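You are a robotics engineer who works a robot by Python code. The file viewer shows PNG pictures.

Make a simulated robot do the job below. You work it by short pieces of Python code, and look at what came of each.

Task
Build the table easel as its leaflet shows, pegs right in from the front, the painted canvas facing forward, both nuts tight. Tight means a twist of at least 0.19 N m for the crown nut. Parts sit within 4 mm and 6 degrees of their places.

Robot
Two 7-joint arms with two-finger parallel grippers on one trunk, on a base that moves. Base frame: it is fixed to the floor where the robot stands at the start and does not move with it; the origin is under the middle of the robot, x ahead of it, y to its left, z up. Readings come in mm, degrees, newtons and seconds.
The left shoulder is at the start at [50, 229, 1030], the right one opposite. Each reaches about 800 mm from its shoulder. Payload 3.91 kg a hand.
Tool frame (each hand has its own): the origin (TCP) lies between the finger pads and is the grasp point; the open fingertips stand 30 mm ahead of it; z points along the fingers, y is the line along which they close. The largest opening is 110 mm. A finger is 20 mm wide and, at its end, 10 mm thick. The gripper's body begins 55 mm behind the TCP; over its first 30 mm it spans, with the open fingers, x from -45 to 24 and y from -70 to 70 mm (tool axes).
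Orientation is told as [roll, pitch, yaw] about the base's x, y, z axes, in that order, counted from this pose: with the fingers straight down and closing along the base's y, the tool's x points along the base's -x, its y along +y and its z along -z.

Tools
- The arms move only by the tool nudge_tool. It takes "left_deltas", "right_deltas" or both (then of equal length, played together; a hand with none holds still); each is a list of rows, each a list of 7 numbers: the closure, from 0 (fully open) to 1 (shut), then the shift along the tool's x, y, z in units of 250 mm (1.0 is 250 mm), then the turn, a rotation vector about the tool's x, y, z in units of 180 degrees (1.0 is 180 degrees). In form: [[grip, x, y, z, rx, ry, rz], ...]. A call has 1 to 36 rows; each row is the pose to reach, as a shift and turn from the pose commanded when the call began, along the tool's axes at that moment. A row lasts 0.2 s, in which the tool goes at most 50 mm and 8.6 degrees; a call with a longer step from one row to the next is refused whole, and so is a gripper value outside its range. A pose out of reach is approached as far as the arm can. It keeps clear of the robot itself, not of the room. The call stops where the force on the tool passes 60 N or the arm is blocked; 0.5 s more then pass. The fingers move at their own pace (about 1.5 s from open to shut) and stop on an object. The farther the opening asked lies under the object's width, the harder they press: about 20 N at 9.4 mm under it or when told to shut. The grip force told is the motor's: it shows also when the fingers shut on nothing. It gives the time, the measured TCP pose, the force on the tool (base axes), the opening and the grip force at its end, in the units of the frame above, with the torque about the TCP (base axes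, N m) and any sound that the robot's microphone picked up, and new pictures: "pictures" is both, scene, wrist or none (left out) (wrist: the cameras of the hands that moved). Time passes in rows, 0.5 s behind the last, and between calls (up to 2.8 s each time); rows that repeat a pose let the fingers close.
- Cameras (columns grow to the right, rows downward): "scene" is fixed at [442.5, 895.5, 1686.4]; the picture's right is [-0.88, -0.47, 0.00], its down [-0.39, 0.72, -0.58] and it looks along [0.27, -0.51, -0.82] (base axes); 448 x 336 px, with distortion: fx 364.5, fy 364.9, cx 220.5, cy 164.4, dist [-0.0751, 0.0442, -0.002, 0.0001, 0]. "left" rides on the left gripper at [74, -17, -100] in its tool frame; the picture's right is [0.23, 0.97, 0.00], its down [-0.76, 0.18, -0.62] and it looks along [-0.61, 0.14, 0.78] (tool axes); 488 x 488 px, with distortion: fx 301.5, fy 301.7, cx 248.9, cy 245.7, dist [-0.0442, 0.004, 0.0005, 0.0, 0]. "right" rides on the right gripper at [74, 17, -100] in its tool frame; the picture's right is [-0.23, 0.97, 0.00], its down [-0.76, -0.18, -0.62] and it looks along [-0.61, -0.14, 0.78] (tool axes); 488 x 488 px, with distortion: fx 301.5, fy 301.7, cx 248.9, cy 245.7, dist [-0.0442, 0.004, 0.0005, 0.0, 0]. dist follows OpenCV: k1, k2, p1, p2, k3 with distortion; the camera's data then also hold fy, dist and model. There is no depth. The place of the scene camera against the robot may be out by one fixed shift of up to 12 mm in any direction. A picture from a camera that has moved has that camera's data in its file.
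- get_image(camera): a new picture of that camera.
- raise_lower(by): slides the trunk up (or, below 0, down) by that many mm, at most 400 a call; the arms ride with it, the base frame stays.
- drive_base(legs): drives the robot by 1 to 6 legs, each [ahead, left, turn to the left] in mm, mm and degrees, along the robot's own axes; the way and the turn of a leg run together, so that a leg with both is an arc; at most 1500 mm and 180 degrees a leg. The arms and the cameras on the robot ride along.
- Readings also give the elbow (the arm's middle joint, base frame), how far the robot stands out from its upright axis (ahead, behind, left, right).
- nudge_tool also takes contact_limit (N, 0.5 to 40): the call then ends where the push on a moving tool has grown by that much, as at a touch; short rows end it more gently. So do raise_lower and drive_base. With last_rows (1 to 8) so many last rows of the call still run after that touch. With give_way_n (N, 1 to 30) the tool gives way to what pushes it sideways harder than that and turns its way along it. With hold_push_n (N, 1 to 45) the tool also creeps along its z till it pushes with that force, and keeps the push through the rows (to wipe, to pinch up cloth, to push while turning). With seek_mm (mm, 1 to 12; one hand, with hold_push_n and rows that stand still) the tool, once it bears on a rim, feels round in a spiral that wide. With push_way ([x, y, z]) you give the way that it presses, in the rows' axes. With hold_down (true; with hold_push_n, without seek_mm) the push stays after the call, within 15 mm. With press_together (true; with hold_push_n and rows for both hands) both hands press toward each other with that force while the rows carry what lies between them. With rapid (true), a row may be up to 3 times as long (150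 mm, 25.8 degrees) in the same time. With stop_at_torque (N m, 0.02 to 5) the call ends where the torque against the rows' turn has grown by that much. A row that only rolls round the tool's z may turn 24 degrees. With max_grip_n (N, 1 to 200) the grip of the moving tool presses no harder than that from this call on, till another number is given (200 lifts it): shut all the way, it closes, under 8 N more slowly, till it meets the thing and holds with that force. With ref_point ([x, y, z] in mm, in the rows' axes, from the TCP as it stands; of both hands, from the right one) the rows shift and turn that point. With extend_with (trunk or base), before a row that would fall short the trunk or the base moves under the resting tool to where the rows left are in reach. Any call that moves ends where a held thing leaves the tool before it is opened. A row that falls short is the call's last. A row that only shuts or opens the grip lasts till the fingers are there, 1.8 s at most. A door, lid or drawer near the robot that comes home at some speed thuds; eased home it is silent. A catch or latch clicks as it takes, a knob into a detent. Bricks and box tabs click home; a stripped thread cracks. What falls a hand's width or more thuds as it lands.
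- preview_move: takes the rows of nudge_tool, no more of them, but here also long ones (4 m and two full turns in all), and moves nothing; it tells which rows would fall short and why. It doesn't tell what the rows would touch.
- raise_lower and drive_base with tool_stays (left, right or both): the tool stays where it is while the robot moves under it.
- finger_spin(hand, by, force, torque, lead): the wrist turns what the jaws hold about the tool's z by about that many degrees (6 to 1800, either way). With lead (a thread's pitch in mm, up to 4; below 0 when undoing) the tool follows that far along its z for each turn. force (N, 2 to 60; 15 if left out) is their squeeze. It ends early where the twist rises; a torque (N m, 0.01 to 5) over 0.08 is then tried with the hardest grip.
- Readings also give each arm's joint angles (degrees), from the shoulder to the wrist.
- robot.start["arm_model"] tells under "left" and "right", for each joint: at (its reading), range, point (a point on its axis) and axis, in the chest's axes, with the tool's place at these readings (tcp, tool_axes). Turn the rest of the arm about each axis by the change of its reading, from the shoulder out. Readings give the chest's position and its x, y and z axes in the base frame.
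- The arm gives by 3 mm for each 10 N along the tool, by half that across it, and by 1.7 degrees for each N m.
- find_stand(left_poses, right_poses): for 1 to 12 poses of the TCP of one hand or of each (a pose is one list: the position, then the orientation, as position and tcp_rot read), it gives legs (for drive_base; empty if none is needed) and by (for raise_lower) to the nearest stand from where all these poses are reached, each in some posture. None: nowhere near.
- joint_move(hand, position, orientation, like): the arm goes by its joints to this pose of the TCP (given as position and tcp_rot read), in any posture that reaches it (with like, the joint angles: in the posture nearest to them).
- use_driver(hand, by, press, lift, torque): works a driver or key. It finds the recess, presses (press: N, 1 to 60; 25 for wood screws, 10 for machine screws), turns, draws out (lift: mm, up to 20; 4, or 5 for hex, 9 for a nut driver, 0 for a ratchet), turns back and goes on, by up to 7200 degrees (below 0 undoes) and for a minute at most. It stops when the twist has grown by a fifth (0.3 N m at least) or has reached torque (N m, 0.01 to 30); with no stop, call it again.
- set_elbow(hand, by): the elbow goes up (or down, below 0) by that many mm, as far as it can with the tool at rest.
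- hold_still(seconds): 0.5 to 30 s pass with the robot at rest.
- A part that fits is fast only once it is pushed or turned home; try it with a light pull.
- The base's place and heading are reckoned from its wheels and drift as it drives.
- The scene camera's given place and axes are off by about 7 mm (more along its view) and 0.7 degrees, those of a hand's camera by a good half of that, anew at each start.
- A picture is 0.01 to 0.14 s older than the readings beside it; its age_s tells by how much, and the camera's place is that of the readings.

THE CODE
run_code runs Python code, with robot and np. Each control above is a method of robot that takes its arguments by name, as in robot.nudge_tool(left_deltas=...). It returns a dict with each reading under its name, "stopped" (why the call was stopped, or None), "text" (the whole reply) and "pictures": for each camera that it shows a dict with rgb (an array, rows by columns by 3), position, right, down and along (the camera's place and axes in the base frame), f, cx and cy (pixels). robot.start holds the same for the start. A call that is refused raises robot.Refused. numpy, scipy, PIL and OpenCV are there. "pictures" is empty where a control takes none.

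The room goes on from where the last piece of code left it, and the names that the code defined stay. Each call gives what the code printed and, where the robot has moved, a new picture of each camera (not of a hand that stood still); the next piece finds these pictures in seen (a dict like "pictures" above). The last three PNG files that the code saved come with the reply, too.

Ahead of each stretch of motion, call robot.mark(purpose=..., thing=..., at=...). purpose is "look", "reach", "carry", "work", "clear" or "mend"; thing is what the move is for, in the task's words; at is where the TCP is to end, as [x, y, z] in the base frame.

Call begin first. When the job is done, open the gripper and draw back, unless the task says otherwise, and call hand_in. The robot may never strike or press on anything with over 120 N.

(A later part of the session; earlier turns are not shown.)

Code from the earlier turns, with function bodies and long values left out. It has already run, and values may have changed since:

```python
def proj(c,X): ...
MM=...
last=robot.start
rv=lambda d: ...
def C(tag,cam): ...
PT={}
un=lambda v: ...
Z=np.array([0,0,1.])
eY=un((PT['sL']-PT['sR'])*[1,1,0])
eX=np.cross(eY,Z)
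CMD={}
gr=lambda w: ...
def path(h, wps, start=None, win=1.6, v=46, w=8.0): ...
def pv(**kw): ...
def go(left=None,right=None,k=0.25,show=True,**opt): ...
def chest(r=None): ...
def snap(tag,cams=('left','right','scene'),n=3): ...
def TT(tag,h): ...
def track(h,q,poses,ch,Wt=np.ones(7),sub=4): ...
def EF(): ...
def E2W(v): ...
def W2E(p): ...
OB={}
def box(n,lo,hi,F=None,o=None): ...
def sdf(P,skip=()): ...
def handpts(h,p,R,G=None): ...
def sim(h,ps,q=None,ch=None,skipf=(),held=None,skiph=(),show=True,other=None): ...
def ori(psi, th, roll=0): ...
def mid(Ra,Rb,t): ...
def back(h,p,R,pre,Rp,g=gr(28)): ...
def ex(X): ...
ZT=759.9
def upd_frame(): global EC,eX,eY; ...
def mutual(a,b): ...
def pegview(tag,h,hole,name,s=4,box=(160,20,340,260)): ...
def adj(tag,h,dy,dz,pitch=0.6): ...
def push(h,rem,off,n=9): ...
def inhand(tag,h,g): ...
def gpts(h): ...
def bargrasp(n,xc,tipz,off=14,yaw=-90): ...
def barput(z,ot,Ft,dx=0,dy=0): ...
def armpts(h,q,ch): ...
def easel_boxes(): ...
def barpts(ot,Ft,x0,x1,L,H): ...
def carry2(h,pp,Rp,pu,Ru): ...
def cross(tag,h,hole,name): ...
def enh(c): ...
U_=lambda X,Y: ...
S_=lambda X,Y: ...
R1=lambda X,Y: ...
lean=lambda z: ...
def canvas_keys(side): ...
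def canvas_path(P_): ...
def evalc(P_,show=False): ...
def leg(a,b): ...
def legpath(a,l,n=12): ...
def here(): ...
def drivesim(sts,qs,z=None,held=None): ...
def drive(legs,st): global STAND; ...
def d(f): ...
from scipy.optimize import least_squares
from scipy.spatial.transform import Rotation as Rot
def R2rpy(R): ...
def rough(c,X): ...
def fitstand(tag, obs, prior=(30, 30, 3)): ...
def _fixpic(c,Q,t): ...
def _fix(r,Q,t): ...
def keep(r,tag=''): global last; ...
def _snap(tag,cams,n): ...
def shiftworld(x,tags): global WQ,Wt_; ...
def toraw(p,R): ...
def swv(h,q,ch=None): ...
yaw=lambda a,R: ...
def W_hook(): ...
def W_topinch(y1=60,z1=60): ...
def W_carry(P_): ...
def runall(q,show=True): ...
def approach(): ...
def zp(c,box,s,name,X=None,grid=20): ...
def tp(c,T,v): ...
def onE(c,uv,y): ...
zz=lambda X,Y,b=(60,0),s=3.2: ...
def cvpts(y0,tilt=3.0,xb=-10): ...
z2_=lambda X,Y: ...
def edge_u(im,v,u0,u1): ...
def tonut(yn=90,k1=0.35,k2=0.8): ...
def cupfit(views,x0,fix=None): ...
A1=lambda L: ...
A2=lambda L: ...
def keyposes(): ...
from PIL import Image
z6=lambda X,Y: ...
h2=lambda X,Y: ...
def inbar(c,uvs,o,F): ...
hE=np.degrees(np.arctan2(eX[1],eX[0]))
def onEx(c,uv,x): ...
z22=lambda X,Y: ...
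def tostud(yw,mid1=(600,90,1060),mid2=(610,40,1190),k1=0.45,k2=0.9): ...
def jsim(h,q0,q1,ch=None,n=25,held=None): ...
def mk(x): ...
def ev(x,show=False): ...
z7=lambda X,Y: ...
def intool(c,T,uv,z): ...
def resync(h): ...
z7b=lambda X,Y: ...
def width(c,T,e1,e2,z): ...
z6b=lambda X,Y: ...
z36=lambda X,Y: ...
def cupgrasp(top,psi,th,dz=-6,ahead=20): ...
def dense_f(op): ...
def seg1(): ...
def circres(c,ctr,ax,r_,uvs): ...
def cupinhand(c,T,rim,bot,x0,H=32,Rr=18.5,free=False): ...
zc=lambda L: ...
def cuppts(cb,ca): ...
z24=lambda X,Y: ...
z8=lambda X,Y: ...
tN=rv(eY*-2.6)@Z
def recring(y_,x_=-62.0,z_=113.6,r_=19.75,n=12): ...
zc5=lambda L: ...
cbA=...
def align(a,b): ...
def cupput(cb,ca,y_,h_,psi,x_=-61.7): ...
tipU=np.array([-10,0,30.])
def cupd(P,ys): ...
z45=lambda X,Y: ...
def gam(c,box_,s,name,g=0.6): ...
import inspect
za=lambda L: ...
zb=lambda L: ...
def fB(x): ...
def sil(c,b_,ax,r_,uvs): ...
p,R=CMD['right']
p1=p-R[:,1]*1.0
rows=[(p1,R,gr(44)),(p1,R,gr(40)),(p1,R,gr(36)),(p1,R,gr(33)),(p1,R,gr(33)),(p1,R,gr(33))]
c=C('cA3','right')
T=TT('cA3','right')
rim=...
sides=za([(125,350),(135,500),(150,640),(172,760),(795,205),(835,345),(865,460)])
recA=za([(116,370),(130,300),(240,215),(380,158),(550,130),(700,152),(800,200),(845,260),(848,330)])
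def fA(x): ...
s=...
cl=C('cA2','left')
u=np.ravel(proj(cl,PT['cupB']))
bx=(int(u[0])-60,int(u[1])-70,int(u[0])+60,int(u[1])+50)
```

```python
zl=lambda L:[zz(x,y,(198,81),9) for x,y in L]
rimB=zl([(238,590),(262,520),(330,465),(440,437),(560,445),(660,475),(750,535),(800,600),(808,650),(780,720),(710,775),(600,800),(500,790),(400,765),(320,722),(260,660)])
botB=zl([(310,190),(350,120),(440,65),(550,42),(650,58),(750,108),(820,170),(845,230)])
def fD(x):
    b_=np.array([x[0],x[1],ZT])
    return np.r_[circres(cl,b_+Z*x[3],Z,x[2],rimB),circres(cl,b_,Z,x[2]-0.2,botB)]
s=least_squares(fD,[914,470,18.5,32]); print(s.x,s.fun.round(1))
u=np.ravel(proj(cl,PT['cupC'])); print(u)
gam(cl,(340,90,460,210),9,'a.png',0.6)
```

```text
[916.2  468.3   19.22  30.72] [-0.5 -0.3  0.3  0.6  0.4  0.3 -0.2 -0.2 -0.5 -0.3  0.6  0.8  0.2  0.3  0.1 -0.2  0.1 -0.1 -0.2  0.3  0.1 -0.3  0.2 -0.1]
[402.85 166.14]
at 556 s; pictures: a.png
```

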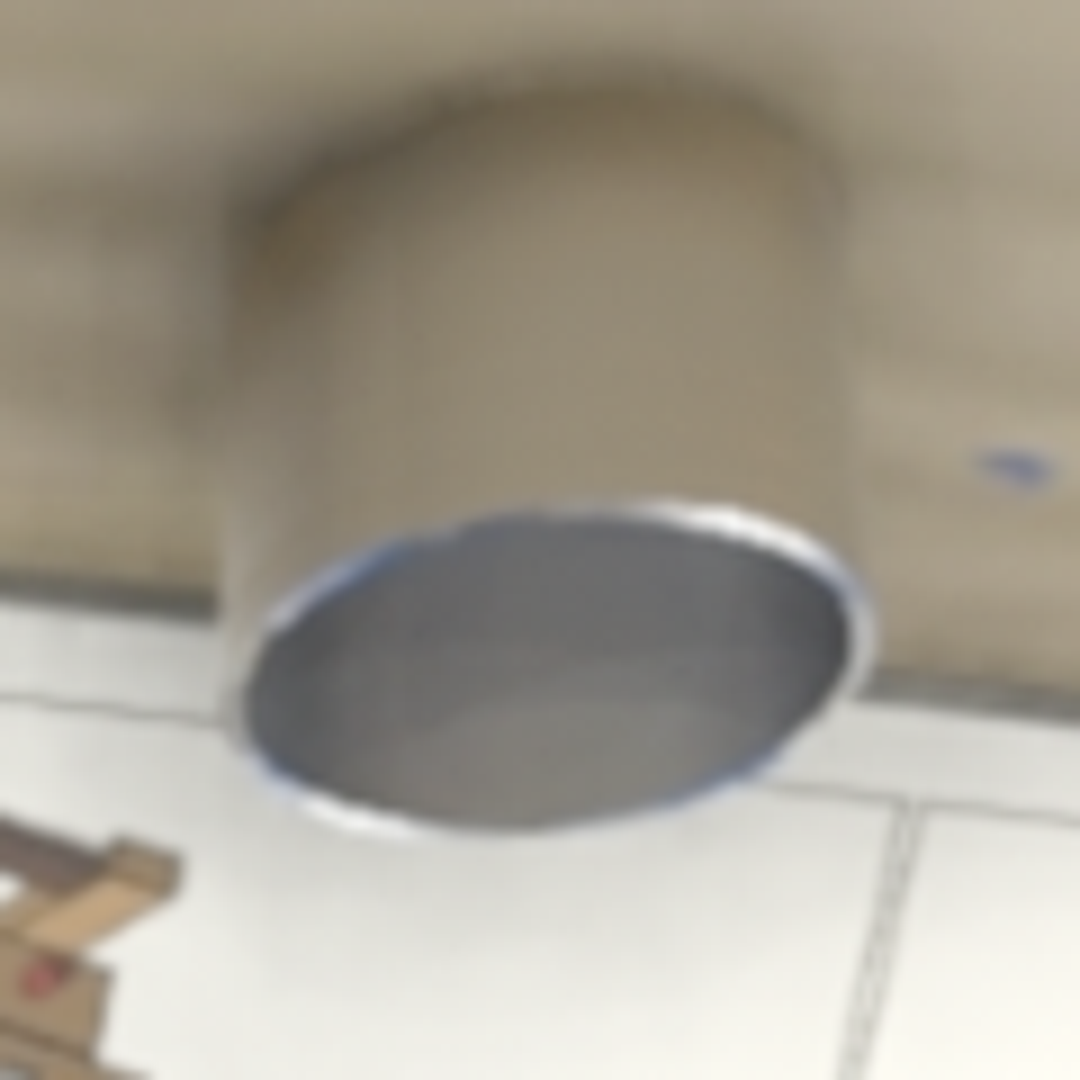

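```python
zc=lambda L:[zz(x,y,(340,90),9) for x,y in L]
rimC=zc([(222,705),(260,620),(350,555),(480,512),(620,498),(740,510),(830,555),(875,620),(860,695),(790,760),(690,808),(560,835),(430,840),(320,815),(250,770)])
botC=zc([(250,225),(330,155),(450,100),(580,72),(700,82),(790,125),(835,180)])
def fD(x):
    b_=np.array([x[0],x[1],ZT])
    return np.r_[circres(cl,b_+Z*x[3],Z,x[2],rimC),circres(cl,b_,Z,x[2]-0.2,botC)]
s=least_squares(fD,[907,553,18.5,32]); print(s.x,s.fun.round(1)); cupCfit=s.x
ca=un(np.array([-0.44,0,-0.9])); cb=np.array([1.6,0,17.5])-30*ca
print('now',W2E(T[0]+T[1]@cb),T[1]@ca,tN)
p,R=CMD['right']; print('cmd',W2E(p+R@cb))
Rf=align(T[1]@ca,tN)@T[1]
from scipy.spatial.transform import Slerp
sl=Slerp([0,1],Rot.from_matrix(np.array([T[1],Rf])))
rows=[]
for t_,x_,z_ in [(0,-61.0,108.9),(0.1,-62.2,108.7),(0.3,-62.4,107.9),(0.55,-62.4,106.9),(0.8,-62.3,105.8),(1,-62.1,104.8),(1,-62.0,103.8),(1,-62.0,103.0)]:
    R_=sl(t_).as_matrix(); rows.append((E2W((x_,-61.7,z_))-R_@cb,R_,gr(33)))
print([W2E(r_[0]).round(1) for r_ in rows],R2rpy(Rf))
sim('right',rows); pv(right=rows);
```

```text
[908.54 551.49  19.31  31.53] [-0.6 -0.1  0.3  0.3  0.2  0.4 -0.2 -0.3  0.2  0.3  0.4  0.1  0.3  0.1 -0.4  0.7  0.1 -0.3  0.  -0.  -0.3 -0. ]
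now [-59.48 -61.17 108.28] [-0.19 -0.04  0.98] [-0.05 -0.    1.  ]
cmd [-59.51 -61.16 107.82]
[array([-76.1, -63.4, 153.2]), array([-76.6, -63.3, 153.2]), array([-75.5, -63.1, 152.9]), array([-73.8, -62.9, 152.3]), array([-72. , -62.6, 151.6]), array([-70.4, -62.4, 150.9]), array([-70.3, -62.4, 149.9]), array([-70.3, -62.4, 149.1])] [ -0.32 -28.64  11.58]
right 8 rows err 0.0 margin 38 (j4 row 0) arm (112.1, 'darkOn', 6, 6) hand (26.1, 'canvas', 135, 6) fing (1.8, 'trayShelf', 28, 7) held None qend [62, 21, -78, 100, 48, -72, 36]
8 rows: every row is in reach
at 556 s; pictures: scene
```

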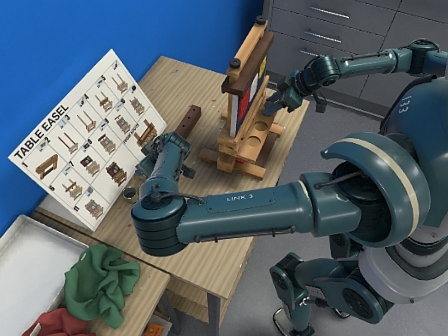

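```python
robot.mark(purpose='mend',thing='cup',at=toraw(*rows[-1][:2])[0])
r=go(right=rows,contact_limit=4)
o=snap('cA4',('right',),n=3); c=C('cA4','right'); T=TT('cA4','right')
print('bottom',W2E(T[0]+T[1]@cb))
gam(c,(190,135,310,255),9,'a.png',0.7)
```

```text
t 558.0 stopped: stopped in row 8 (right hand): the force on the tool changed by as much as was asked; the commanded pose now lies on the row's line, as far along as the tool got
right p [658.25 155.6  912.2 ] rpy [ -0.4  -28.3   11.69] | -cmd [0.75 0.49 3.21] [-0.14, 0.32, 0.07] fk-cmd [-0.34 -0.03  1.82] 
   F [0.5, -0.0, 0.6] T [0.04, 0.03, -0.01] open 36.5 gf 8.1 q [62.0, 21.4, -77.6, 100.2, 48.0, -72.5, 36.0] elb [349.2, -67.7, 1057.3]
   right joints allow a turn about the tool's z of: [180.0, -250.0]
   chest position: [231.1, 367.9, 1191.7]
   stopped in row 8 (right hand): the force on the tool changed by as much as was asked; the commanded pose now lies on the row's line, as far along as the tool got
bottom [-61.71 -61.52 105.16]
at 558 s; pictures: scene, right, a.png
```

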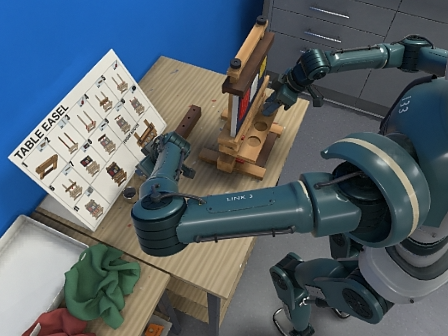

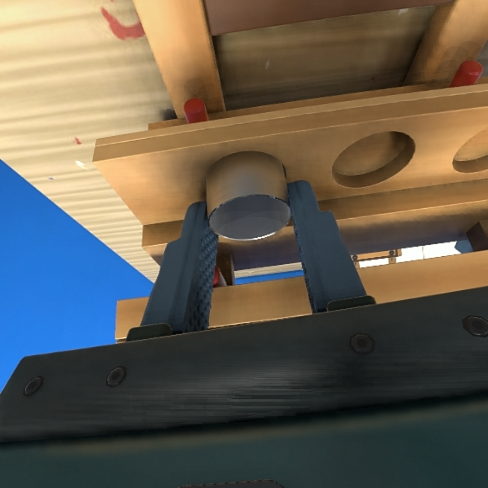

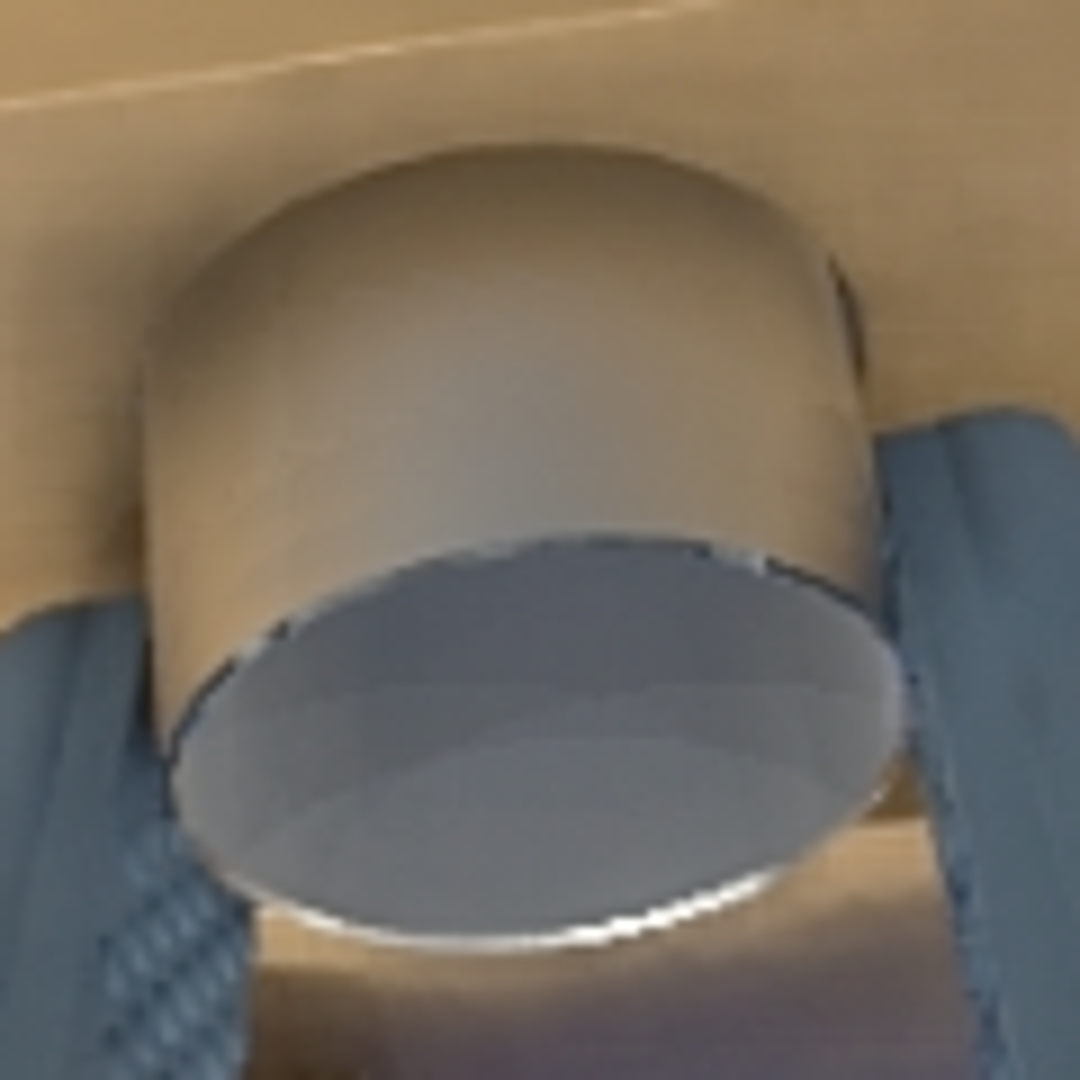

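```python
rim=za([(166,780),(195,705),(280,630),(400,568),(520,538),(630,532),(760,555),(860,605),(900,660),(906,720),(880,795),(790,868),(680,922),(570,946),(460,952),(350,937),(260,902),(195,845)])
sides=za([(145,380),(146,500),(152,640),(162,750),(828,262),(860,390),(878,480)])
recA=za([(138,390),(170,300),(270,210),(400,160),(540,140),(680,165),(780,210),(840,270),(866,360)])
def fA(x): return circres(c,E2W((x[0],x[1],112.8)),tN,19.66,recA)
s=least_squares(fA,[-62,-62]); print('recess',s.x,np.round(s.fun,1))
for Rr in (18.8,19,19.2):
    def fC(x):
        ax=rv([x[3],x[4],0])@tN; t_=E2W(x[:3])
        return np.r_[circres(c,t_,ax,Rr,rim),sil(c,t_,ax,Rr-0.2,sides)]
    s=least_squares(fC,[-62,-60,142,0,0]); print(s.x,np.abs(s.fun).max())
    ax=rv([s.x[3],s.x[4],0])@tN; t_=E2W(s.x[:3]); print('bot',W2E(t_-ax*30.5))
PT['cupB']=np.array([915.4,468.4,ZT+31]); PT['cupC']=np.array([907.6,551.6,ZT+31])
pB,RB=cupgrasp(PT['cupB'],-8,35); print(pB,CMD['left'][0]); print([ (k) for k in OB.keys()] if isinstance(OB,dict) else OB[:3])
print(last['left_joint angles'],last['left_elbow'])
```

```text
recess [-62.92 -61.36] [-0.5  0.1  0.4  0.1  0.3 -0.4 -0.2 -0.1  0.2]
[-64.31 -61.51 135.58  -0.22  -0.68] 1.305164346984739
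bot [-62.58 -61.66 105.13]
[-63.05 -61.54 134.9   -0.21  -0.67] 1.3105870958372496
bot [-61.33 -61.69 104.45]
[-61.8  -61.57 134.22  -0.21  -0.66] 1.315908804377376
bot [-60.07 -61.72 103.77]
[904.04 470.   801.28] [882.84 474.66 855.7 ]
['beam', 'upR', 'upL', 'footR', 'footL', 'xbar', 'table', 'wall', 'rack', 'leaf', 'pegL', 'pegR', 'stR', 'stL', 'trayBar', 'trayShelf', 'pegL2', 'pegR2', 'cab', 'ledgeOn', 'lip', 'canvas', 'darkOn', 'crownOn', 'cupB', 'cupC', 'nutR', 'nutL']
[79.0, 64.9, -109.6, 96.7, 40.9, -47.2, 79.6] [641.8, 715.0, 1156.4]
at 558 s; pictures: none, as the robot has not moved
```

```python
box('cupA',(-82,-81,104),(-43,-42,136))
resync('right'); p,R=CMD['right']
Rp=ori(hE+8,62); tipat=lambda e,R_:E2W(e)-R_@tipU
pre=tipat((-52,95,148),Rp)
p1=p-R[:,2]*30+tN*6
rowsR=[(p,R,gr(46))]*3+path('right',[(p1,R,gr(46),0.5),(E2W((-112,10,190)),mid(R,Rp,0.6) if len(inspect.signature(mid).parameters)>2 else mid(R,Rp),gr(20),0.8),(pre-Rp[:,2]*18,Rp,1.0,0.8),(pre,Rp,1.0,0.35)],start=(p,R,gr(46)))
pB,RB=cupgrasp(PT['cupB'],-8,35,dz=-4)
rowsL=path('left',[(pB-RB[:,2]*25,RB,gr(52),0.35),(pB,RB,gr(52),0.2)])
rowsL+= [(pB,RB,gr(44)),(pB,RB,gr(38)),(pB,RB,gr(32)),(pB,RB,gr(32)),(pB,RB,gr(32))]
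sim('right',rowsR,skipf=('cupA','trayShelf')); sim('left',rowsL,skipf=('cupB',)); print(mutual(rowsL,rowsR))
for i,r_ in enumerate(rowsR): print(i,W2E(r_[0]).round(),round(110*(1-r_[2])),cupd(handpts('right',r_[0],r_[1],dense_f(110*(1-r_[2]))),[-62]))
pv(left=rowsL,right=rowsR);
```

```text
right 13 rows err 0.0 margin 23 (j4 row 8) arm (111.1, 'darkOn', 6, 0) hand (25.6, 'canvas', 135, 0) fing (6.7, 'trayBar', 1, 0) held None qend [44, 12, -87, 111, -6, -62, 62]
left 12 rows err 0.0 margin 37 (j3 row 7) arm (122.7, 'ledgeOn', 6, 6) hand (42.2, 'rack', 90, 6) fing (13.1, 'table', 18, 6) held None qend [73, 58, -110, 84, 39, -40, 82]
165.0
0 [-70. -62. 152.] 46 3.8
1 [-70. -62. 152.] 46 3.8
2 [-70. -62. 152.] 46 3.8
3 [-73. -62. 158.] 46 3.8
4 [-81. -62. 174.] 43 5.5
5 [-89. -50. 185.] 35 14.0
6 [-98. -28. 187.] 27 18.7
7 [-106.   -5.  189.] 19 36.6
8 [-109.   22.  185.] 10 61.5
9 [-104.   54.  174.] 2 92.6
10 [-97.  81. 163.] 0 114.3
11 [-87.  90. 156.] 0 118.8
12 [-83.  91. 153.] 0 117.8
13 rows: every row is in reach
at 558 s; pictures: scene
```

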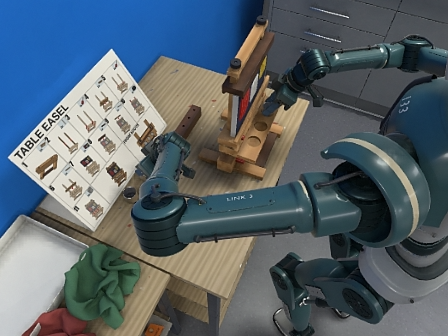

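```python
rowsR=[(a,b,gr(46) if i<=5 else [gr(34),gr(20),gr(8)][i-6] if i<9 else 1.0) for i,(a,b,g) in enumerate(rowsR)]
robot.mark(purpose='reach',thing='cup',at=toraw(pB,RB)[0])
r=go(left=rowsL,right=rowsR)
o=snap('pB1',n=3); c=C('pB1','right'); T=TT('pB1','right'); cl=C('pB1','left'); Tl=TT('pB1','left')
print('tip',W2E(T[0]+T[1]@tipU))
pts=[E2W((x_,90+6*np.cos(t),147.5+6*np.sin(t))) for x_ in(-39,) for t in np.linspace(0,6.28,8,endpoint=False)]
u=np.ravel(proj(c,pts[0])); print(u)
zp(c,(160,120,340,280),6,'a.png',pts)
gam(cl,(195,135,315,255),9,'b.png',0.7)
```

```text
t 560.9 stopped: None
left p [905.3 470.3 803.8] rpy [ -0.2  -35.    -8.21] | -cmd [1.26 0.3  0.52] [-0.16, 0.02, -0.33] fk-cmd [ 0.18 -0.22 -0.86] 
   F [0.6, 0.6, 0.5] T [0.03, -0.03, -0.01] open 36.7 gf 9.1 q [72.3, 57.9, -109.1, 84.3, 39.1, -40.1, 81.2] elb [656.3, 687.3, 1131.1]
right p [631.16 306.95 913.2 ] rpy [ -0.3  -62.    13.39] | -cmd [0.21 0.61 0.05] [-0.14, -0.03, -0.14] fk-cmd [-0.28  0.5  -1.99] 
   F [-0.1, -0.6, -0.4] T [-0.03, -0.02, 0.04] open 0.0 gf 13.9 q [44.0, 11.9, -86.8, 110.5, -6.7, -61.9, 61.9] elb [331.8, 1.9, 971.8]
   left joints allow a turn about the tool's z of: [280.0, -200.0]
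   right joints allow a turn about the tool's z of: [90.0, -320.0]
   chest position: [231.1, 367.9, 1191.8]
tip [-51.7   95.36 147.09]
[254.92 223.45]
at 561 s; pictures: scene, right, left, a.png, b.png
```

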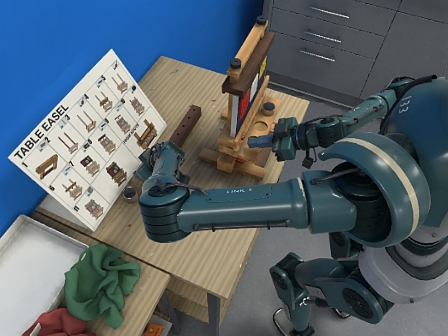

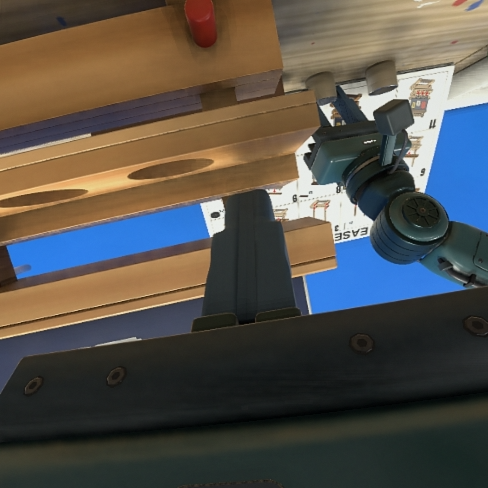

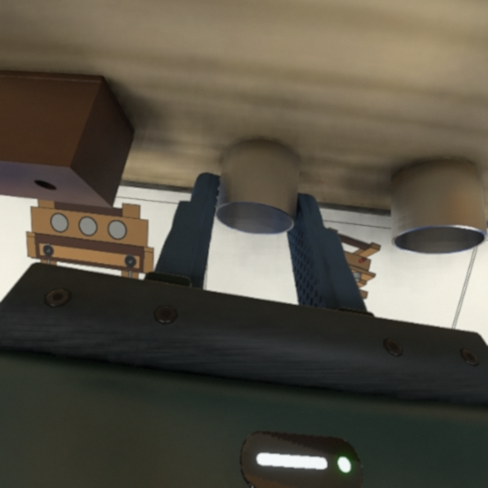

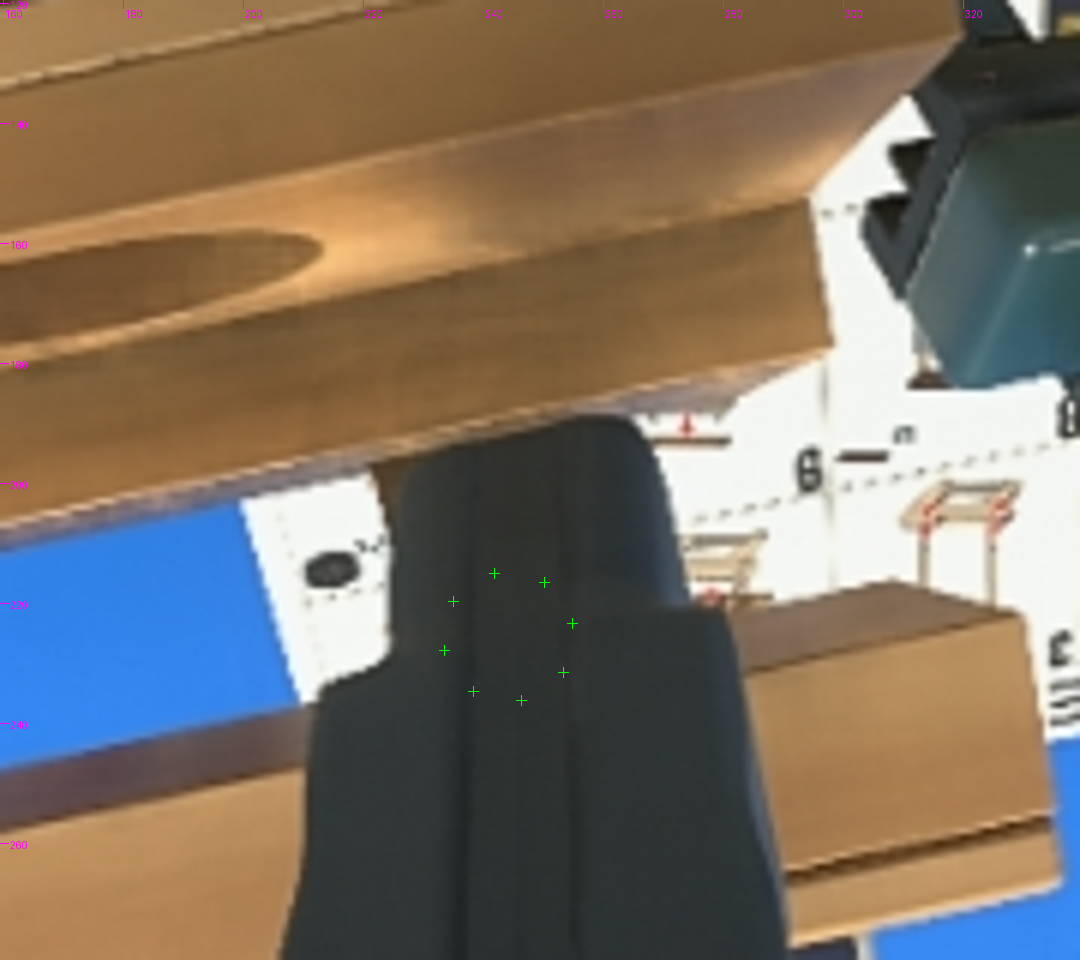

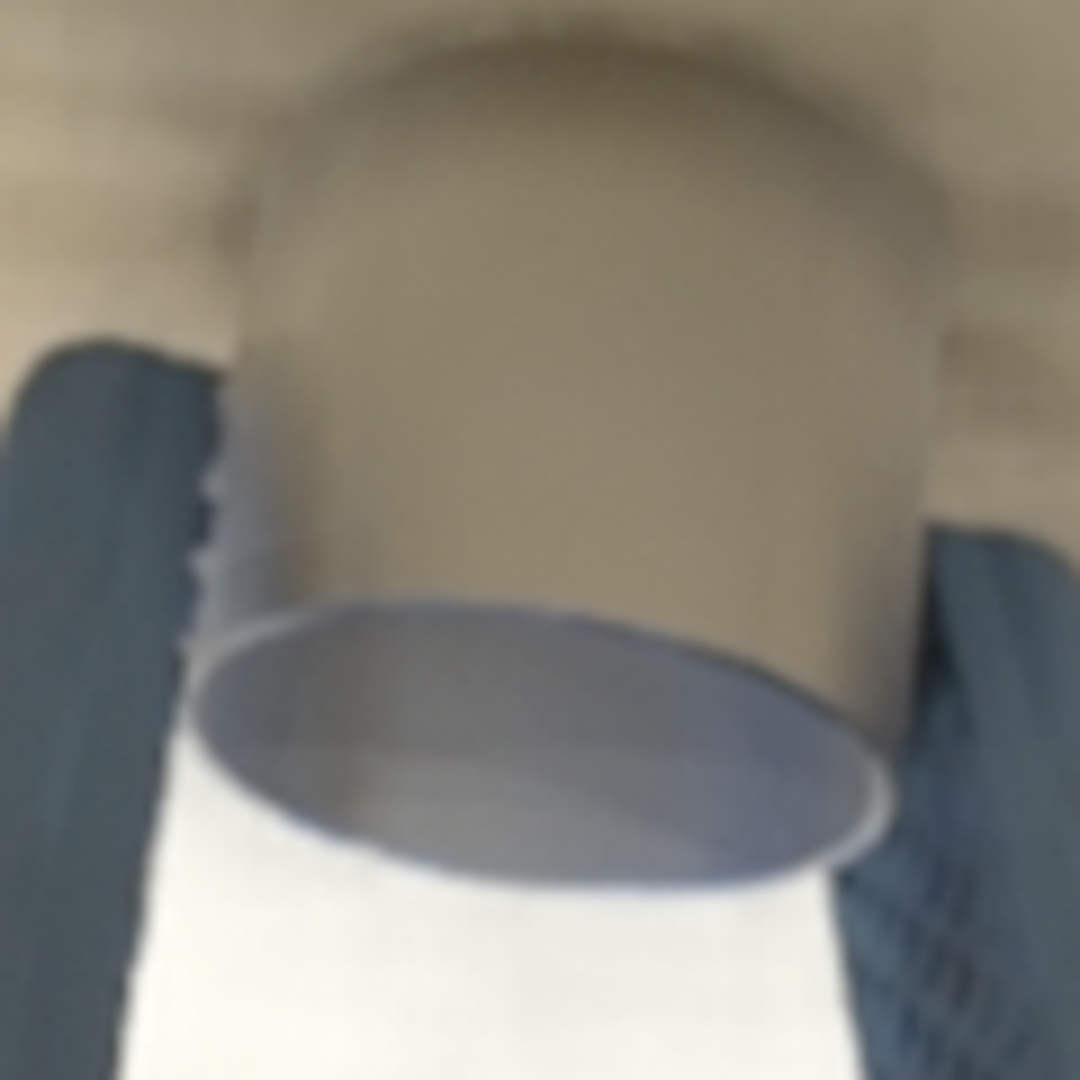

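```python
resync('right'); p,R=CMD['right']; print(W2E(p+R@tipU))
rows=[(tipat(e,Rp),Rp,1.0) for e in [(-47,95,147.6),(-42,95,147.6),(-39.3,95,147.6),(-38,95,148.1),(-36.8,95,148.7),(-35.6,95,149.3),(-34.4,95,149.9),(-33.2,95,150.3)]]
sim('right',rows,skipf=('pegL2',))
for n_ in ('trayBar','ledgeOn','trayShelf'):
    print(n_,sdf(handpts('right',rows[-1][0],Rp,dense_f(0)),[k for k in OB if k!=n_]))
robot.mark(purpose='mend',thing='peg',at=toraw(*rows[-1][:2])[0])
r=go(right=rows,contact_limit=5)
o=snap('pL1',n=3); c=C('pL1','right'); T=TT('pL1','right')
print('tip',W2E(T[0]+T[1]@tipU))
Image.fromarray(C('pL1','scene')['rgb'][90:190,200:310]).resize((1100,1000),Image.BICUBIC).save('a.png')
```

```text
[-51.98  95.48 147.  ]
right 8 rows err 0.0 margin 33 (j2 row 7) arm (166.6, 'trayShelf', 6, 7) hand (49.6, 'trayShelf', 90, 7) fing (3.4, 'trayBar', 19, 7) held None qend [46, 10, -86, 107, -5, -60, 61]
trayBar (4.3, 'trayBar', 86)
ledgeOn (3.4, 'ledgeOn', 5)
trayShelf (16.6, 'trayShelf', 84)
t 562.9 stopped: None
right p [649.06 306.86 915.5 ] rpy [  0.2  -62.1   12.99] | -cmd [-0.61 -1.21  0.05] [0.11, -0.08, -0.1] fk-cmd [-0.71 -1.75 -0.22] 
   F [-2.6, -0.4, -0.7] T [-0.03, 0.05, -0.01] open 0.0 gf 15.0 q [45.3, 10.4, -85.5, 107.4, -4.8, -60.2, 61.1] elb [340.2, 6.8, 977.6]
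   right joints allow a turn about the tool's z of: [90.0, -320.0]
   chest position: [231.0, 367.9, 1191.8]
tip [-33.98  93.98 150.52]
at 563 s; pictures: scene, right, a.png
```

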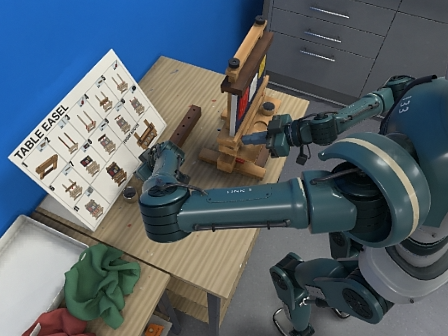

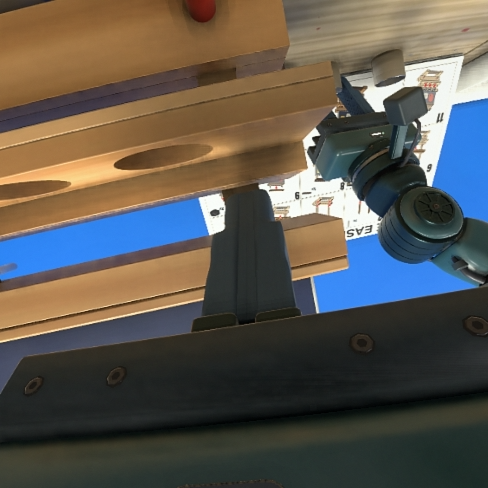

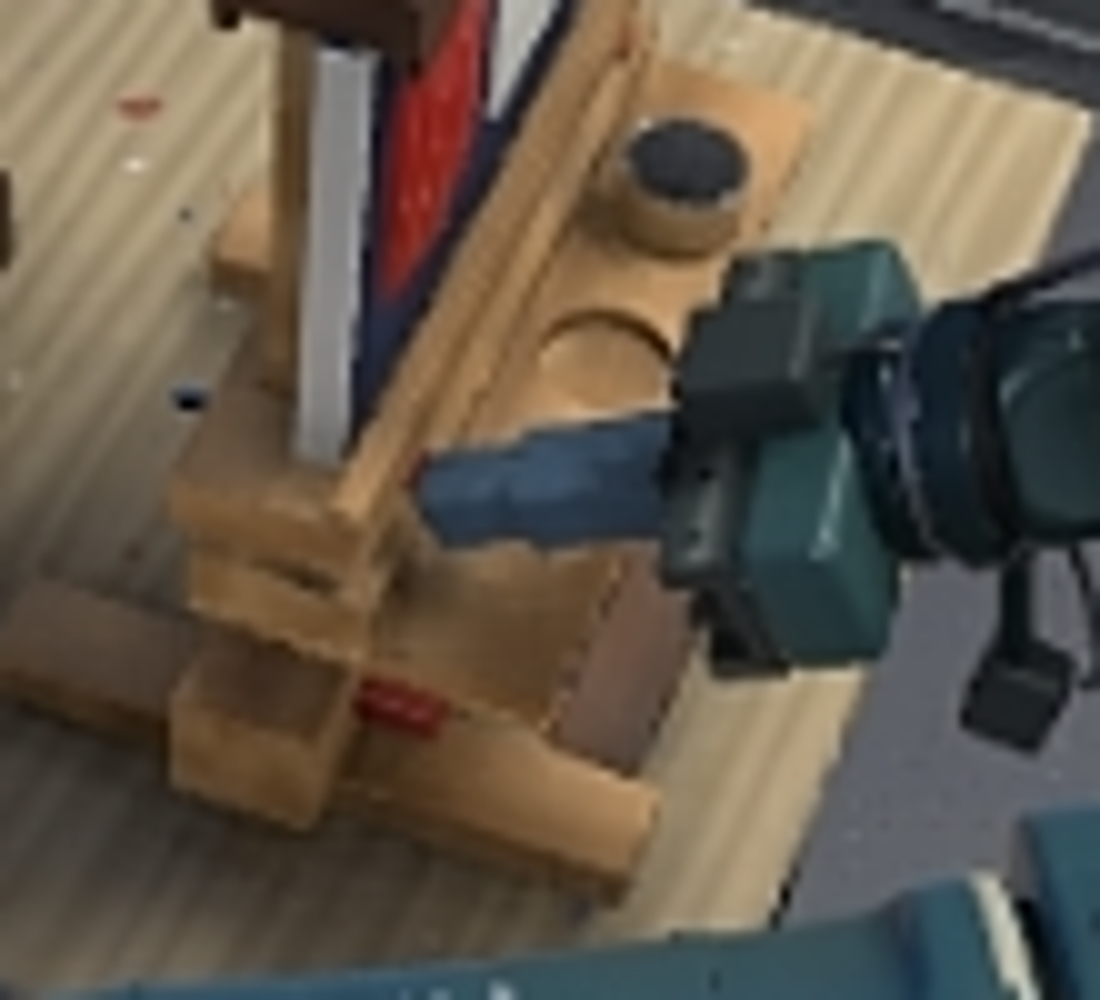

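```python
import cv2
def shiftof(a,b,bx):
    A=cv2.cvtColor(a['rgb'],cv2.COLOR_RGB2GRAY).astype(np.float32); B=cv2.cvtColor(b['rgb'],cv2.COLOR_RGB2GRAY).astype(np.float32)
    m=np.zeros(A.shape,np.uint8); m[bx[1]:bx[3],bx[0]:bx[2]]=1
    W=np.eye(2,3,dtype=np.float32)
    cc,W=cv2.findTransformECC(A,B,W,cv2.MOTION_TRANSLATION,(3,100,1e-6),m,1); return W[:,2].round(2)
a,b=C('pB1','scene'),C('pL1','scene')
for nm,bx in dict(nutL=(226,55,243,72),nutR=(253,12,270,28),ledgeEnd=(215,134,236,150),foot=(245,165,270,182),cupA=(260,100,277,114)).items(): print(nm,shiftof(a,b,bx))
u0=np.ravel(proj(a,E2W((0,90,360)))); print(np.ravel(proj(a,E2W((1,90,360))))-u0, np.ravel(proj(a,E2W((1,110,160))))-np.ravel(proj(a,E2W((0,110,160)))))
```

```text
nutL [-1.38 -0.45]
nutR [-1.24 -0.21]
ledgeEnd [-1.04 -0.85]
foot [0.01 0.02]
cupA [-0.35 -0.17]
[-0.41 -0.12] [-0.34 -0.11]
at 563 s; pictures: none, as the robot has not moved
```

```python
zl=lambda L:[zz(x,y,(195,135),9) for x,y in L]
rimB=zl([(183,700),(215,650),(300,610),(420,596),(560,610),(680,645),(790,695),(870,750),(897,800),(870,850),(790,885),(680,898),(560,890),(420,868),(300,825),(220,770)])
botB=zl([(270,165),(340,90),(450,42),(580,28),(700,50),(820,105),(900,170),(942,240)])
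sidesB=zl([(250,240),(228,380),(940,330),(930,480),(915,680)])
cl=C('pB1','left'); Tl=TT('pB1','left')
def cupfit(c,T,rim,bot,sides,Rr=19.0,H=30.5,x0=(15,0,42,0)):
    a0=T[1].T@Z
    def f(x):
        ax=T[1]@rv([0,x[3],0])@a0; b_=T[0]+T[1]@x[:3]
        return np.r_[circres(c,b_+ax*(H+x[4]),ax,Rr,rim),circres(c,b_,ax,Rr-0.2,bot),sil(c,b_,ax,Rr-0.2,sides),x[3]/3,x[4]/1.0]
    s=least_squares(f,np.r_[x0,0]); print(s.x,np.abs(s.fun).max().round(1),'bottom z',(T[0]+T[1]@s.x[:3])-Z*ZT); return s.x[:3],rv([0,s.x[3],0])@a0
for Rr in (18.8,19.2,19.0): cbB,caB=cupfit(cl,Tl,rimB,botB,sidesB,Rr)
```

```text
[16.72 -0.1  39.28  0.39  0.31] 1.5 bottom z [913.43 468.74   1.61]
[15.59  0.29 41.97  0.46  0.82] 1.5 bottom z [915.93 468.76   0.06]
[16.16  0.1  40.62  0.42  0.56] 1.5 bottom z [914.68 468.75   0.83]
at 563 s; pictures: none, as the robot has not moved
```

```python
cbB=np.array([16.2,0.1,40.5])
def cupput(cb,ca,y_,h_,psi,x_=-62.3,tilt=0):
    R=ori(psi,35); R=rv(eY*tilt)@align(R@ca,tN)@R
    return E2W((x_,y_,112.8))+tN*h_-R@cb,R
resync('right'); resync('left')
for e,psi,th in [((-175,-135,205),40,55),((-150,-150,200),45,55),((-140,-140,215),40,45),((-130,-150,215),45,45)]:
    Rr_=ori(hE+psi,th); pr=E2W(e)
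    rowsR=path('right',[(tipat((-39,94,148.5),Rp),Rp,1.0,0.05),(tipat((-75,94,155),Rp),Rp,1.0,0.4),(E2W((-150,10,195)),mid(Rp,Rr_,0.4),gr(40),0.8),(pr,Rr_,gr(70),0.7)])
    sim('right',rowsR,skipf=('pegL2',))
    ph,Rh=cupput(cbB,caB,0.3,10,hE-15)
    print('   mutual end',mutual([(ph,Rh,0.6)],rowsR[-1:]))
p,R=CMD['left']
wps=[(p+Z*35-eX*8,R,None,0.35),(np.array([800,470,905]),mid(R,Rh,0.2),None,0.9),(np.array([660,440,950]),mid(R,Rh,0.6),None,0.9),(E2W((-125,120,200)),Rh,None,0.9),(ph+Z*22-eX*22+eY*15,Rh,None,0.8),(ph,Rh,None,0.3)]
rowsL=path('left',wps)
sim('left',rowsL,skipf=('cupB',),held=cuppts(cbB,caB),skiph=('cupB','table')); print(mutual(rowsL,rowsR),len(rowsL),len(rowsR))
print(last['left_joint angles'],MM['left']['rng'].T)
```

```text
right 14 rows err 0.0 margin 15 (j4 row 8) arm (167.5, 'trayShelf', 6, 0) hand (49.9, 'trayShelf', 90, 0) fing (3.9, 'ledgeOn', 10, 0) held None qend [81, 59, -102, 115, 111, -24, -40]
   mutual end 52.0
right 14 rows err 0.0 margin 5 (j3 row 13) arm (167.5, 'trayShelf', 6, 0) hand (49.9, 'trayShelf', 90, 0) fing (3.9, 'ledgeOn', 10, 0) held None qend [110, 42, -142, 105, 12, 21, 69]
   mutual end 60.0
right 14 rows err 0.0 margin 16 (j4 row 7) arm (167.5, 'trayShelf', 6, 0) hand (49.9, 'trayShelf', 90, 0) fing (3.9, 'ledgeOn', 10, 0) held None qend [84, 51, -97, 109, 100, -37, -25]
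   mutual end 48.0
right 14 rows err 0.0 margin 16 (j4 row 7) arm (167.5, 'trayShelf', 6, 0) hand (49.9, 'trayShelf', 90, 0) fing (3.9, 'ledgeOn', 10, 0) held None qend [84, 49, -98, 103, 110, -40, -39]
   mutual end 57.0
left 19 rows err 27.1 margin 2 (j6 row 11) arm (33.7, 'darkOn', 19, 18) hand (38.8, 'canvas', 141, 18) fing (8.7, 'ledgeOn', 10, 18) held (6.0, 'trayShelf', 5, 18) qend [73, 23, -96, 115, 35, -101, 110]
57.0 19 14
[72.3, 57.9, -109.1, 84.3, 39.1, -40.1, 81.2] [[ -66.  -23. -147.    2. -164. -115. -172.]
 [ 170.  147.  147.  144.  164.  115.  172.]]
at 563 s; pictures: none, as the robot has not moved
```

```python
def only(P,n_): return sdf(P,[k for k in OB if k!=n_])[0]
for dpsi in (-15,-20,-25,-30):
    pf,Rf=cupput(cbB,caB,0.3,-8.5,hE+dpsi)
    P=handpts('left',pf,Rf,dense_f(46))
    print(dpsi,{n_:only(P,n_) for n_ in('trayBar','ledgeOn','trayShelf','lip')},'cups',cupd(P,[-62]),cupd(P,[62]))
    ph,Rh=cupput(cbB,caB,0.3,10,hE+dpsi)
    for via in ([(800,470,905),(660,440,950)],[(800,450,880),(680,420,905)]):
        Rv=ori(hE+dpsi-12,35)
        wps=[(p+Z*35-eX*8,R,None,0.35),(np.array(via[0],float),mid(R,Rv,0.5),None,0.9),(np.array(via[1],float),Rv,None,0.9),(E2W((-110,130,178)),Rv,None,0.9),(ph+Z*8-eX*22+eY*25,Rh,None,0.8),(ph,Rh,None,0.3)]
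        rowsL=path('left',wps)
        s_=sim('left',rowsL,skipf=('cupB',),held=cuppts(cbB,caB),skiph=('cupB','table'))
```

```text
-15 {'trayBar': 3.0, 'ledgeOn': 16.9, 'trayShelf': 0.1, 'lip': 31.4} cups 8.3 3.2
left 19 rows err 36.8 margin 2 (j6 row 15) arm (56.3, 'canvas', 19, 18) hand (38.8, 'canvas', 141, 18) fing (8.7, 'ledgeOn', 10, 18) held (6.0, 'trayShelf', 5, 18) qend [55, 22, -78, 115, 21, -109, 95]
left 18 rows err 12.3 margin 3 (j4 row 9) arm (34.8, 'darkOn', 19, 17) hand (15.3, 'lip', 0, 7) fing (8.7, 'ledgeOn', 10, 17) held (6.0, 'trayShelf', 5, 17) qend [72, 23, -94, 115, 35, -101, 110]
-20 {'trayBar': 0.8, 'ledgeOn': 14.2, 'trayShelf': -0.0, 'lip': 28.7} cups 8.4 2.2
left 19 rows err 29.1 margin 2 (j4 row 8) arm (58.7, 'canvas', 19, 18) hand (34.6, 'canvas', 42, 18) fing (7.6, 'ledgeOn', 10, 18) held (6.0, 'trayShelf', 5, 18) qend [57, 24, -80, 117, 23, -105, 93]
left 18 rows err 14.5 margin 2 (j4 row 9) arm (41.5, 'darkOn', 19, 17) hand (17.2, 'lip', 0, 7) fing (7.6, 'ledgeOn', 10, 17) held (6.0, 'trayShelf', 5, 17) qend [71, 25, -94, 117, 33, -99, 105]
-25 {'trayBar': -1.3, 'ledgeOn': 11.3, 'trayShelf': -0.1, 'lip': 26.1} cups 8.1 2.0
left 19 rows err 31.1 margin 3 (j4 row 8) arm (64.9, 'canvas', 16, 18) hand (28.2, 'canvas', 42, 18) fing (6.9, 'ledgeOn', 10, 18) held (6.0, 'trayShelf', 5, 18) qend [56, 26, -79, 118, 22, -102, 88]
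left 18 rows err 16.7 margin 3 (j4 row 9) arm (47.3, 'darkOn', 16, 17) hand (19.9, 'lip', 0, 7) fing (6.9, 'ledgeOn', 10, 17) held (6.0, 'trayShelf', 5, 17) qend [71, 27, -94, 118, 32, -96, 101]
-30 {'trayBar': -2.7, 'ledgeOn': 8.7, 'trayShelf': -0.3, 'lip': 22.3} cups 8.4 2.9
left 19 rows err 32.6 margin 3 (j4 row 8) arm (67.1, 'darkOn', 14, 18) hand (21.9, 'canvas', 42, 18) fing (6.5, 'ledgeOn', 10, 18) held (6.0, 'trayShelf', 5, 18) qend [55, 28, -78, 120, 22, -99, 83]
left 18 rows err 18.7 margin 3 (j4 row 9) arm (50.3, 'darkOn', 15, 17) hand (21.9, 'canvas', 42, 17) fing (6.5, 'ledgeOn', 10, 17) held (6.0, 'trayShelf', 5, 17) qend [71, 29, -94, 120, 32, -92, 96]
at 563 s; pictures: none, as the robot has not moved
```

```python
print(last['text'])
import time
ch=chest()
for nm,y_ in (('B',0.3),('C',62.3)):
  for dpsi in (-20,-15,-10,-5,0,5):
    ph,Rh=cupput(cbB,caB,y_,10,hE+dpsi)
    s_=track('left',[72,23,-94,115,35,-101,110],[(ph,Rh,0.6)]*6,ch)[-1]; print(nm,dpsi,s_[0].round(),round(s_[1],1))
```

```text
t: 562.9
left_position: [906.0, 478.2, 803.8]
left_tcp_rot: [-0.2, -35.0, -7.3]
left_ft_force: [-0.2, 0.1, 0.9]
left_wrist_torque: [-0.02, -0.02, 0.01]
left_opening: 36.7
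left_gripper_force: 8.8
left_joint angles: [72.3, 57.9, -109.1, 84.3, 39.1, -40.1, 81.2]
left_elbow: [653.8, 691.3, 1131.1]
right_position: [652.6, 310.8, 915.5]
right_tcp_rot: [0.2, -62.1, 13.9]
right_ft_force: [-2.6, -0.4, -0.7]
right_wrist_torque: [-0.03, 0.05, -0.01]
right_opening: 0.0
right_gripper_force: 15.0
right_joint angles: [45.3, 10.4, -85.5, 107.4, -4.8, -60.2, 61.1]
right_elbow: [348.6, 5.8, 977.6]
right joints allow a turn about the tool's z of: [90.0, -320.0]
trunk travel left (down, up): [-412.0, 91.0]
robot x, y, heading: [236.2, 366.7, -27.8]
stands out: [577.0, 295.0, 546.0, 318.0]
chest position: [231.0, 367.9, 1191.8]
chest axes: [[0.8838, -0.4679, 0.0002], [0.4679, 0.8838, 0.0001], [-0.0002, 0.0, 1.0]]
B -20 [ 73.  24. -96. 117.  34. -98. 106.] 0.0
B -15 [  72.   23.  -95.  115.   35. -101.  110.] 0.0
B -10 [  71.   21.  -94.  113.   35. -104.  113.] 0.0
B -5 [  70.   19.  -93.  111.   36. -107.  117.] 0.0
B 0 [  70.   17.  -92.  108.   37. -110.  120.] 0.0
B 5 [  69.   16.  -90.  106.   38. -113.  123.] 0.0
C -20 [ 72.  35. -98. 128.  31. -99. 108.] 0.0
C -15 [  71.   33.  -97.  127.   32. -102.  112.] 0.0
C -10 [  70.   31.  -95.  125.   33. -106.  116.] 0.0
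C -5 [  69.   29.  -94.  123.   35. -109.  119.] 0.0
C 0 [  68.   27.  -93.  121.   36. -112.  123.] 0.0
C 5 [  71.   26.  -95.  119.   40. -113.  129.] 0.0
at 563 s; pictures: none, as the robot has not moved
```

```python
rng=np.random.default_rng(0)
def carry(x,p,R,ph,Rh,g=None):
    wps=[(p+Z*30-eX*8,R,g,0.35),(E2W(x[0:3]),ori(x[3],x[4]),g,0.9),(E2W(x[5:8]),ori(x[8],x[9]),g,0.9),(ph+Z*10-eX*14+eY*22,mid(ori(x[8],x[9]),Rh,0.8),g,0.8),(ph,Rh,g,0.3)]
    return wps
def cost(rows,q=None,held=None,sk=('cupB',)):
    s_=sim('left',rows,q=q,skipf=sk+('trayShelf','ledgeOn'),held=held,skiph=sk+('table','trayShelf'),show=False)
    L=sum(np.linalg.norm(a[0]-b[0]) for a,b in zip(rows,rows[1:]))
    mg=min(np.minimum(x-MM['left']['rng'][:,0],MM['left']['rng'][:,1]-x).min() for x,e in s_['tr'])
    return s_['err']*2+3*max(0,10-mg)+max(0,45-s_['arm'][0])+max(0,35-s_['hand'][0])+max(0,20-s_['fing'][0])+(max(0,20-s_['held'][0]) if held is not None else 0)+L/40+len(rows)*0.5,s_
ph,Rh=cupput(cbB,caB,0.3,10,hE-15)
print(W2E(p),W2E(ph))
x=np.array([10,250,130,-10,22,-90,165,175,-10,18.]); sc=np.array([15,15,10,5,4,10,12,8,5,4.])
best,s_=cost(path('left',carry(x,p,R,ph,Rh)),held=cuppts(cbB,caB)); print(best)
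t0=time.time()
while time.time()-t0<25:
    x2=x+sc*rng.normal(size=10)*(rng.random(10)<0.4)
    c2,s2=cost(path('left',carry(x2,p,R,ph,Rh)),held=cuppts(cbB,caB))
    if c2<best: best,x,s_=c2,x2,s2
print(best,x); xB_=x
rowsL=path('left',carry(x,p,R,ph,Rh)); sim('left',rowsL,skipf=('cupB',),held=cuppts(cbB,caB),skiph=('cupB','table'))
for r_,(q_,e_) in zip(rowsL,s_['tr']): print(W2E(r_[0]).round(),R2rpy(r_[1]).round(),q_.round())
pv(left=rowsL);
```

```text
[204.66 228.56  43.25] [-74.62   2.96 164.68]
79.61977640562986
60.13849968922031 [  34.16  288.65  102.07  -27.94   26.24 -107.09  154.07  155.3   -17.19    5.05]
left 20 rows err 0.0 margin 10 (j4 row 10) arm (25.8, 'darkOn', 19, 19) hand (33.9, 'lip', 135, 10) fing (8.7, 'ledgeOn', 10, 19) held (-1.2, 'trayShelf', 12, 13) qend [85, 20, -107, 115, 43, -93, 119]
[203. 229.  48.] [ -0. -35.  -8.] [  73.   58. -109.   85.   40.  -41.   81.]
[200. 229.  61.] [ -0. -35.  -8.] [  74.   60. -109.   88.   40.  -43.   80.]
[184. 233.  74.] [ -0. -34. -10.] [  76.   63. -109.   93.   41.  -44.   79.]
[150. 246.  81.] [  0. -33. -14.] [  77.   69. -110.  102.   40.  -45.   76.]
[113. 260.  88.] [  0. -30. -19.] [  78.   74. -112.  110.   40.  -46.   72.]
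[ 75. 274.  95.] [  0. -28. -23.] [  79.   80. -113.  118.   41.  -46.   67.]
[ 39. 280. 102.] [  0. -26. -26.] [  79.   84. -113.  124.   42.  -48.   63.]
[  8. 264. 112.] [ -0. -22. -26.] [  80.   82. -113.  129.   45.  -55.   66.]
[-20. 237. 123.] [ -0. -18. -24.] [  82.   76. -111.  132.   50.  -63.   73.]
[-49. 210. 133.] [ -0. -14. -22.] [  83.   69. -109.  134.   56.  -70.   80.]
[-77. 183. 144.] [ -0. -10. -19.] [  84.   61. -107.  134.   62.  -76.   88.]
[-99. 155. 154.] [  0.  -7. -17.] [  84.   53. -104.  133.   67.  -79.   95.]
[-103.  125.  160.] [  0. -11. -16.] [  85.   46. -104.  131.   65.  -82.  102.]
[-99.  95. 164.] [  1. -17. -15.] [  85.   39. -104.  129.   60.  -85.  107.]
[-94.  65. 169.] [  1. -23. -13.] [  85.   33. -104.  125.   56.  -88.  112.]
[-90.  37. 173.] [  1. -29. -12.] [  85.   27. -104.  122.   52.  -91.  116.]
[-85.  20. 172.] [  1. -33. -11.] [  85.   24. -105.  119.   48.  -93.  117.]
[-80.  12. 169.] [  1. -35. -11.] [  85.   22. -106.  117.   46.  -93.  118.]
[-76.   5. 166.] [  1. -37. -10.] [  85.   21. -107.  115.   44.  -93.  119.]
[-75.   3. 165.] [  1. -38. -10.] [  85.   20. -107.  115.   43.  -93.  119.]
20 rows: left hand would fall short: row 14, 15, 16, 17, 18, 19, 20 (row 14: the arm would meet the other arm; short by 10.0 mm and 2.0 degrees; another posture of the arm reaches the last pose; with extend_with the robot looks for a place from which the rows are in reach)
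at 563 s; pictures: scene
```

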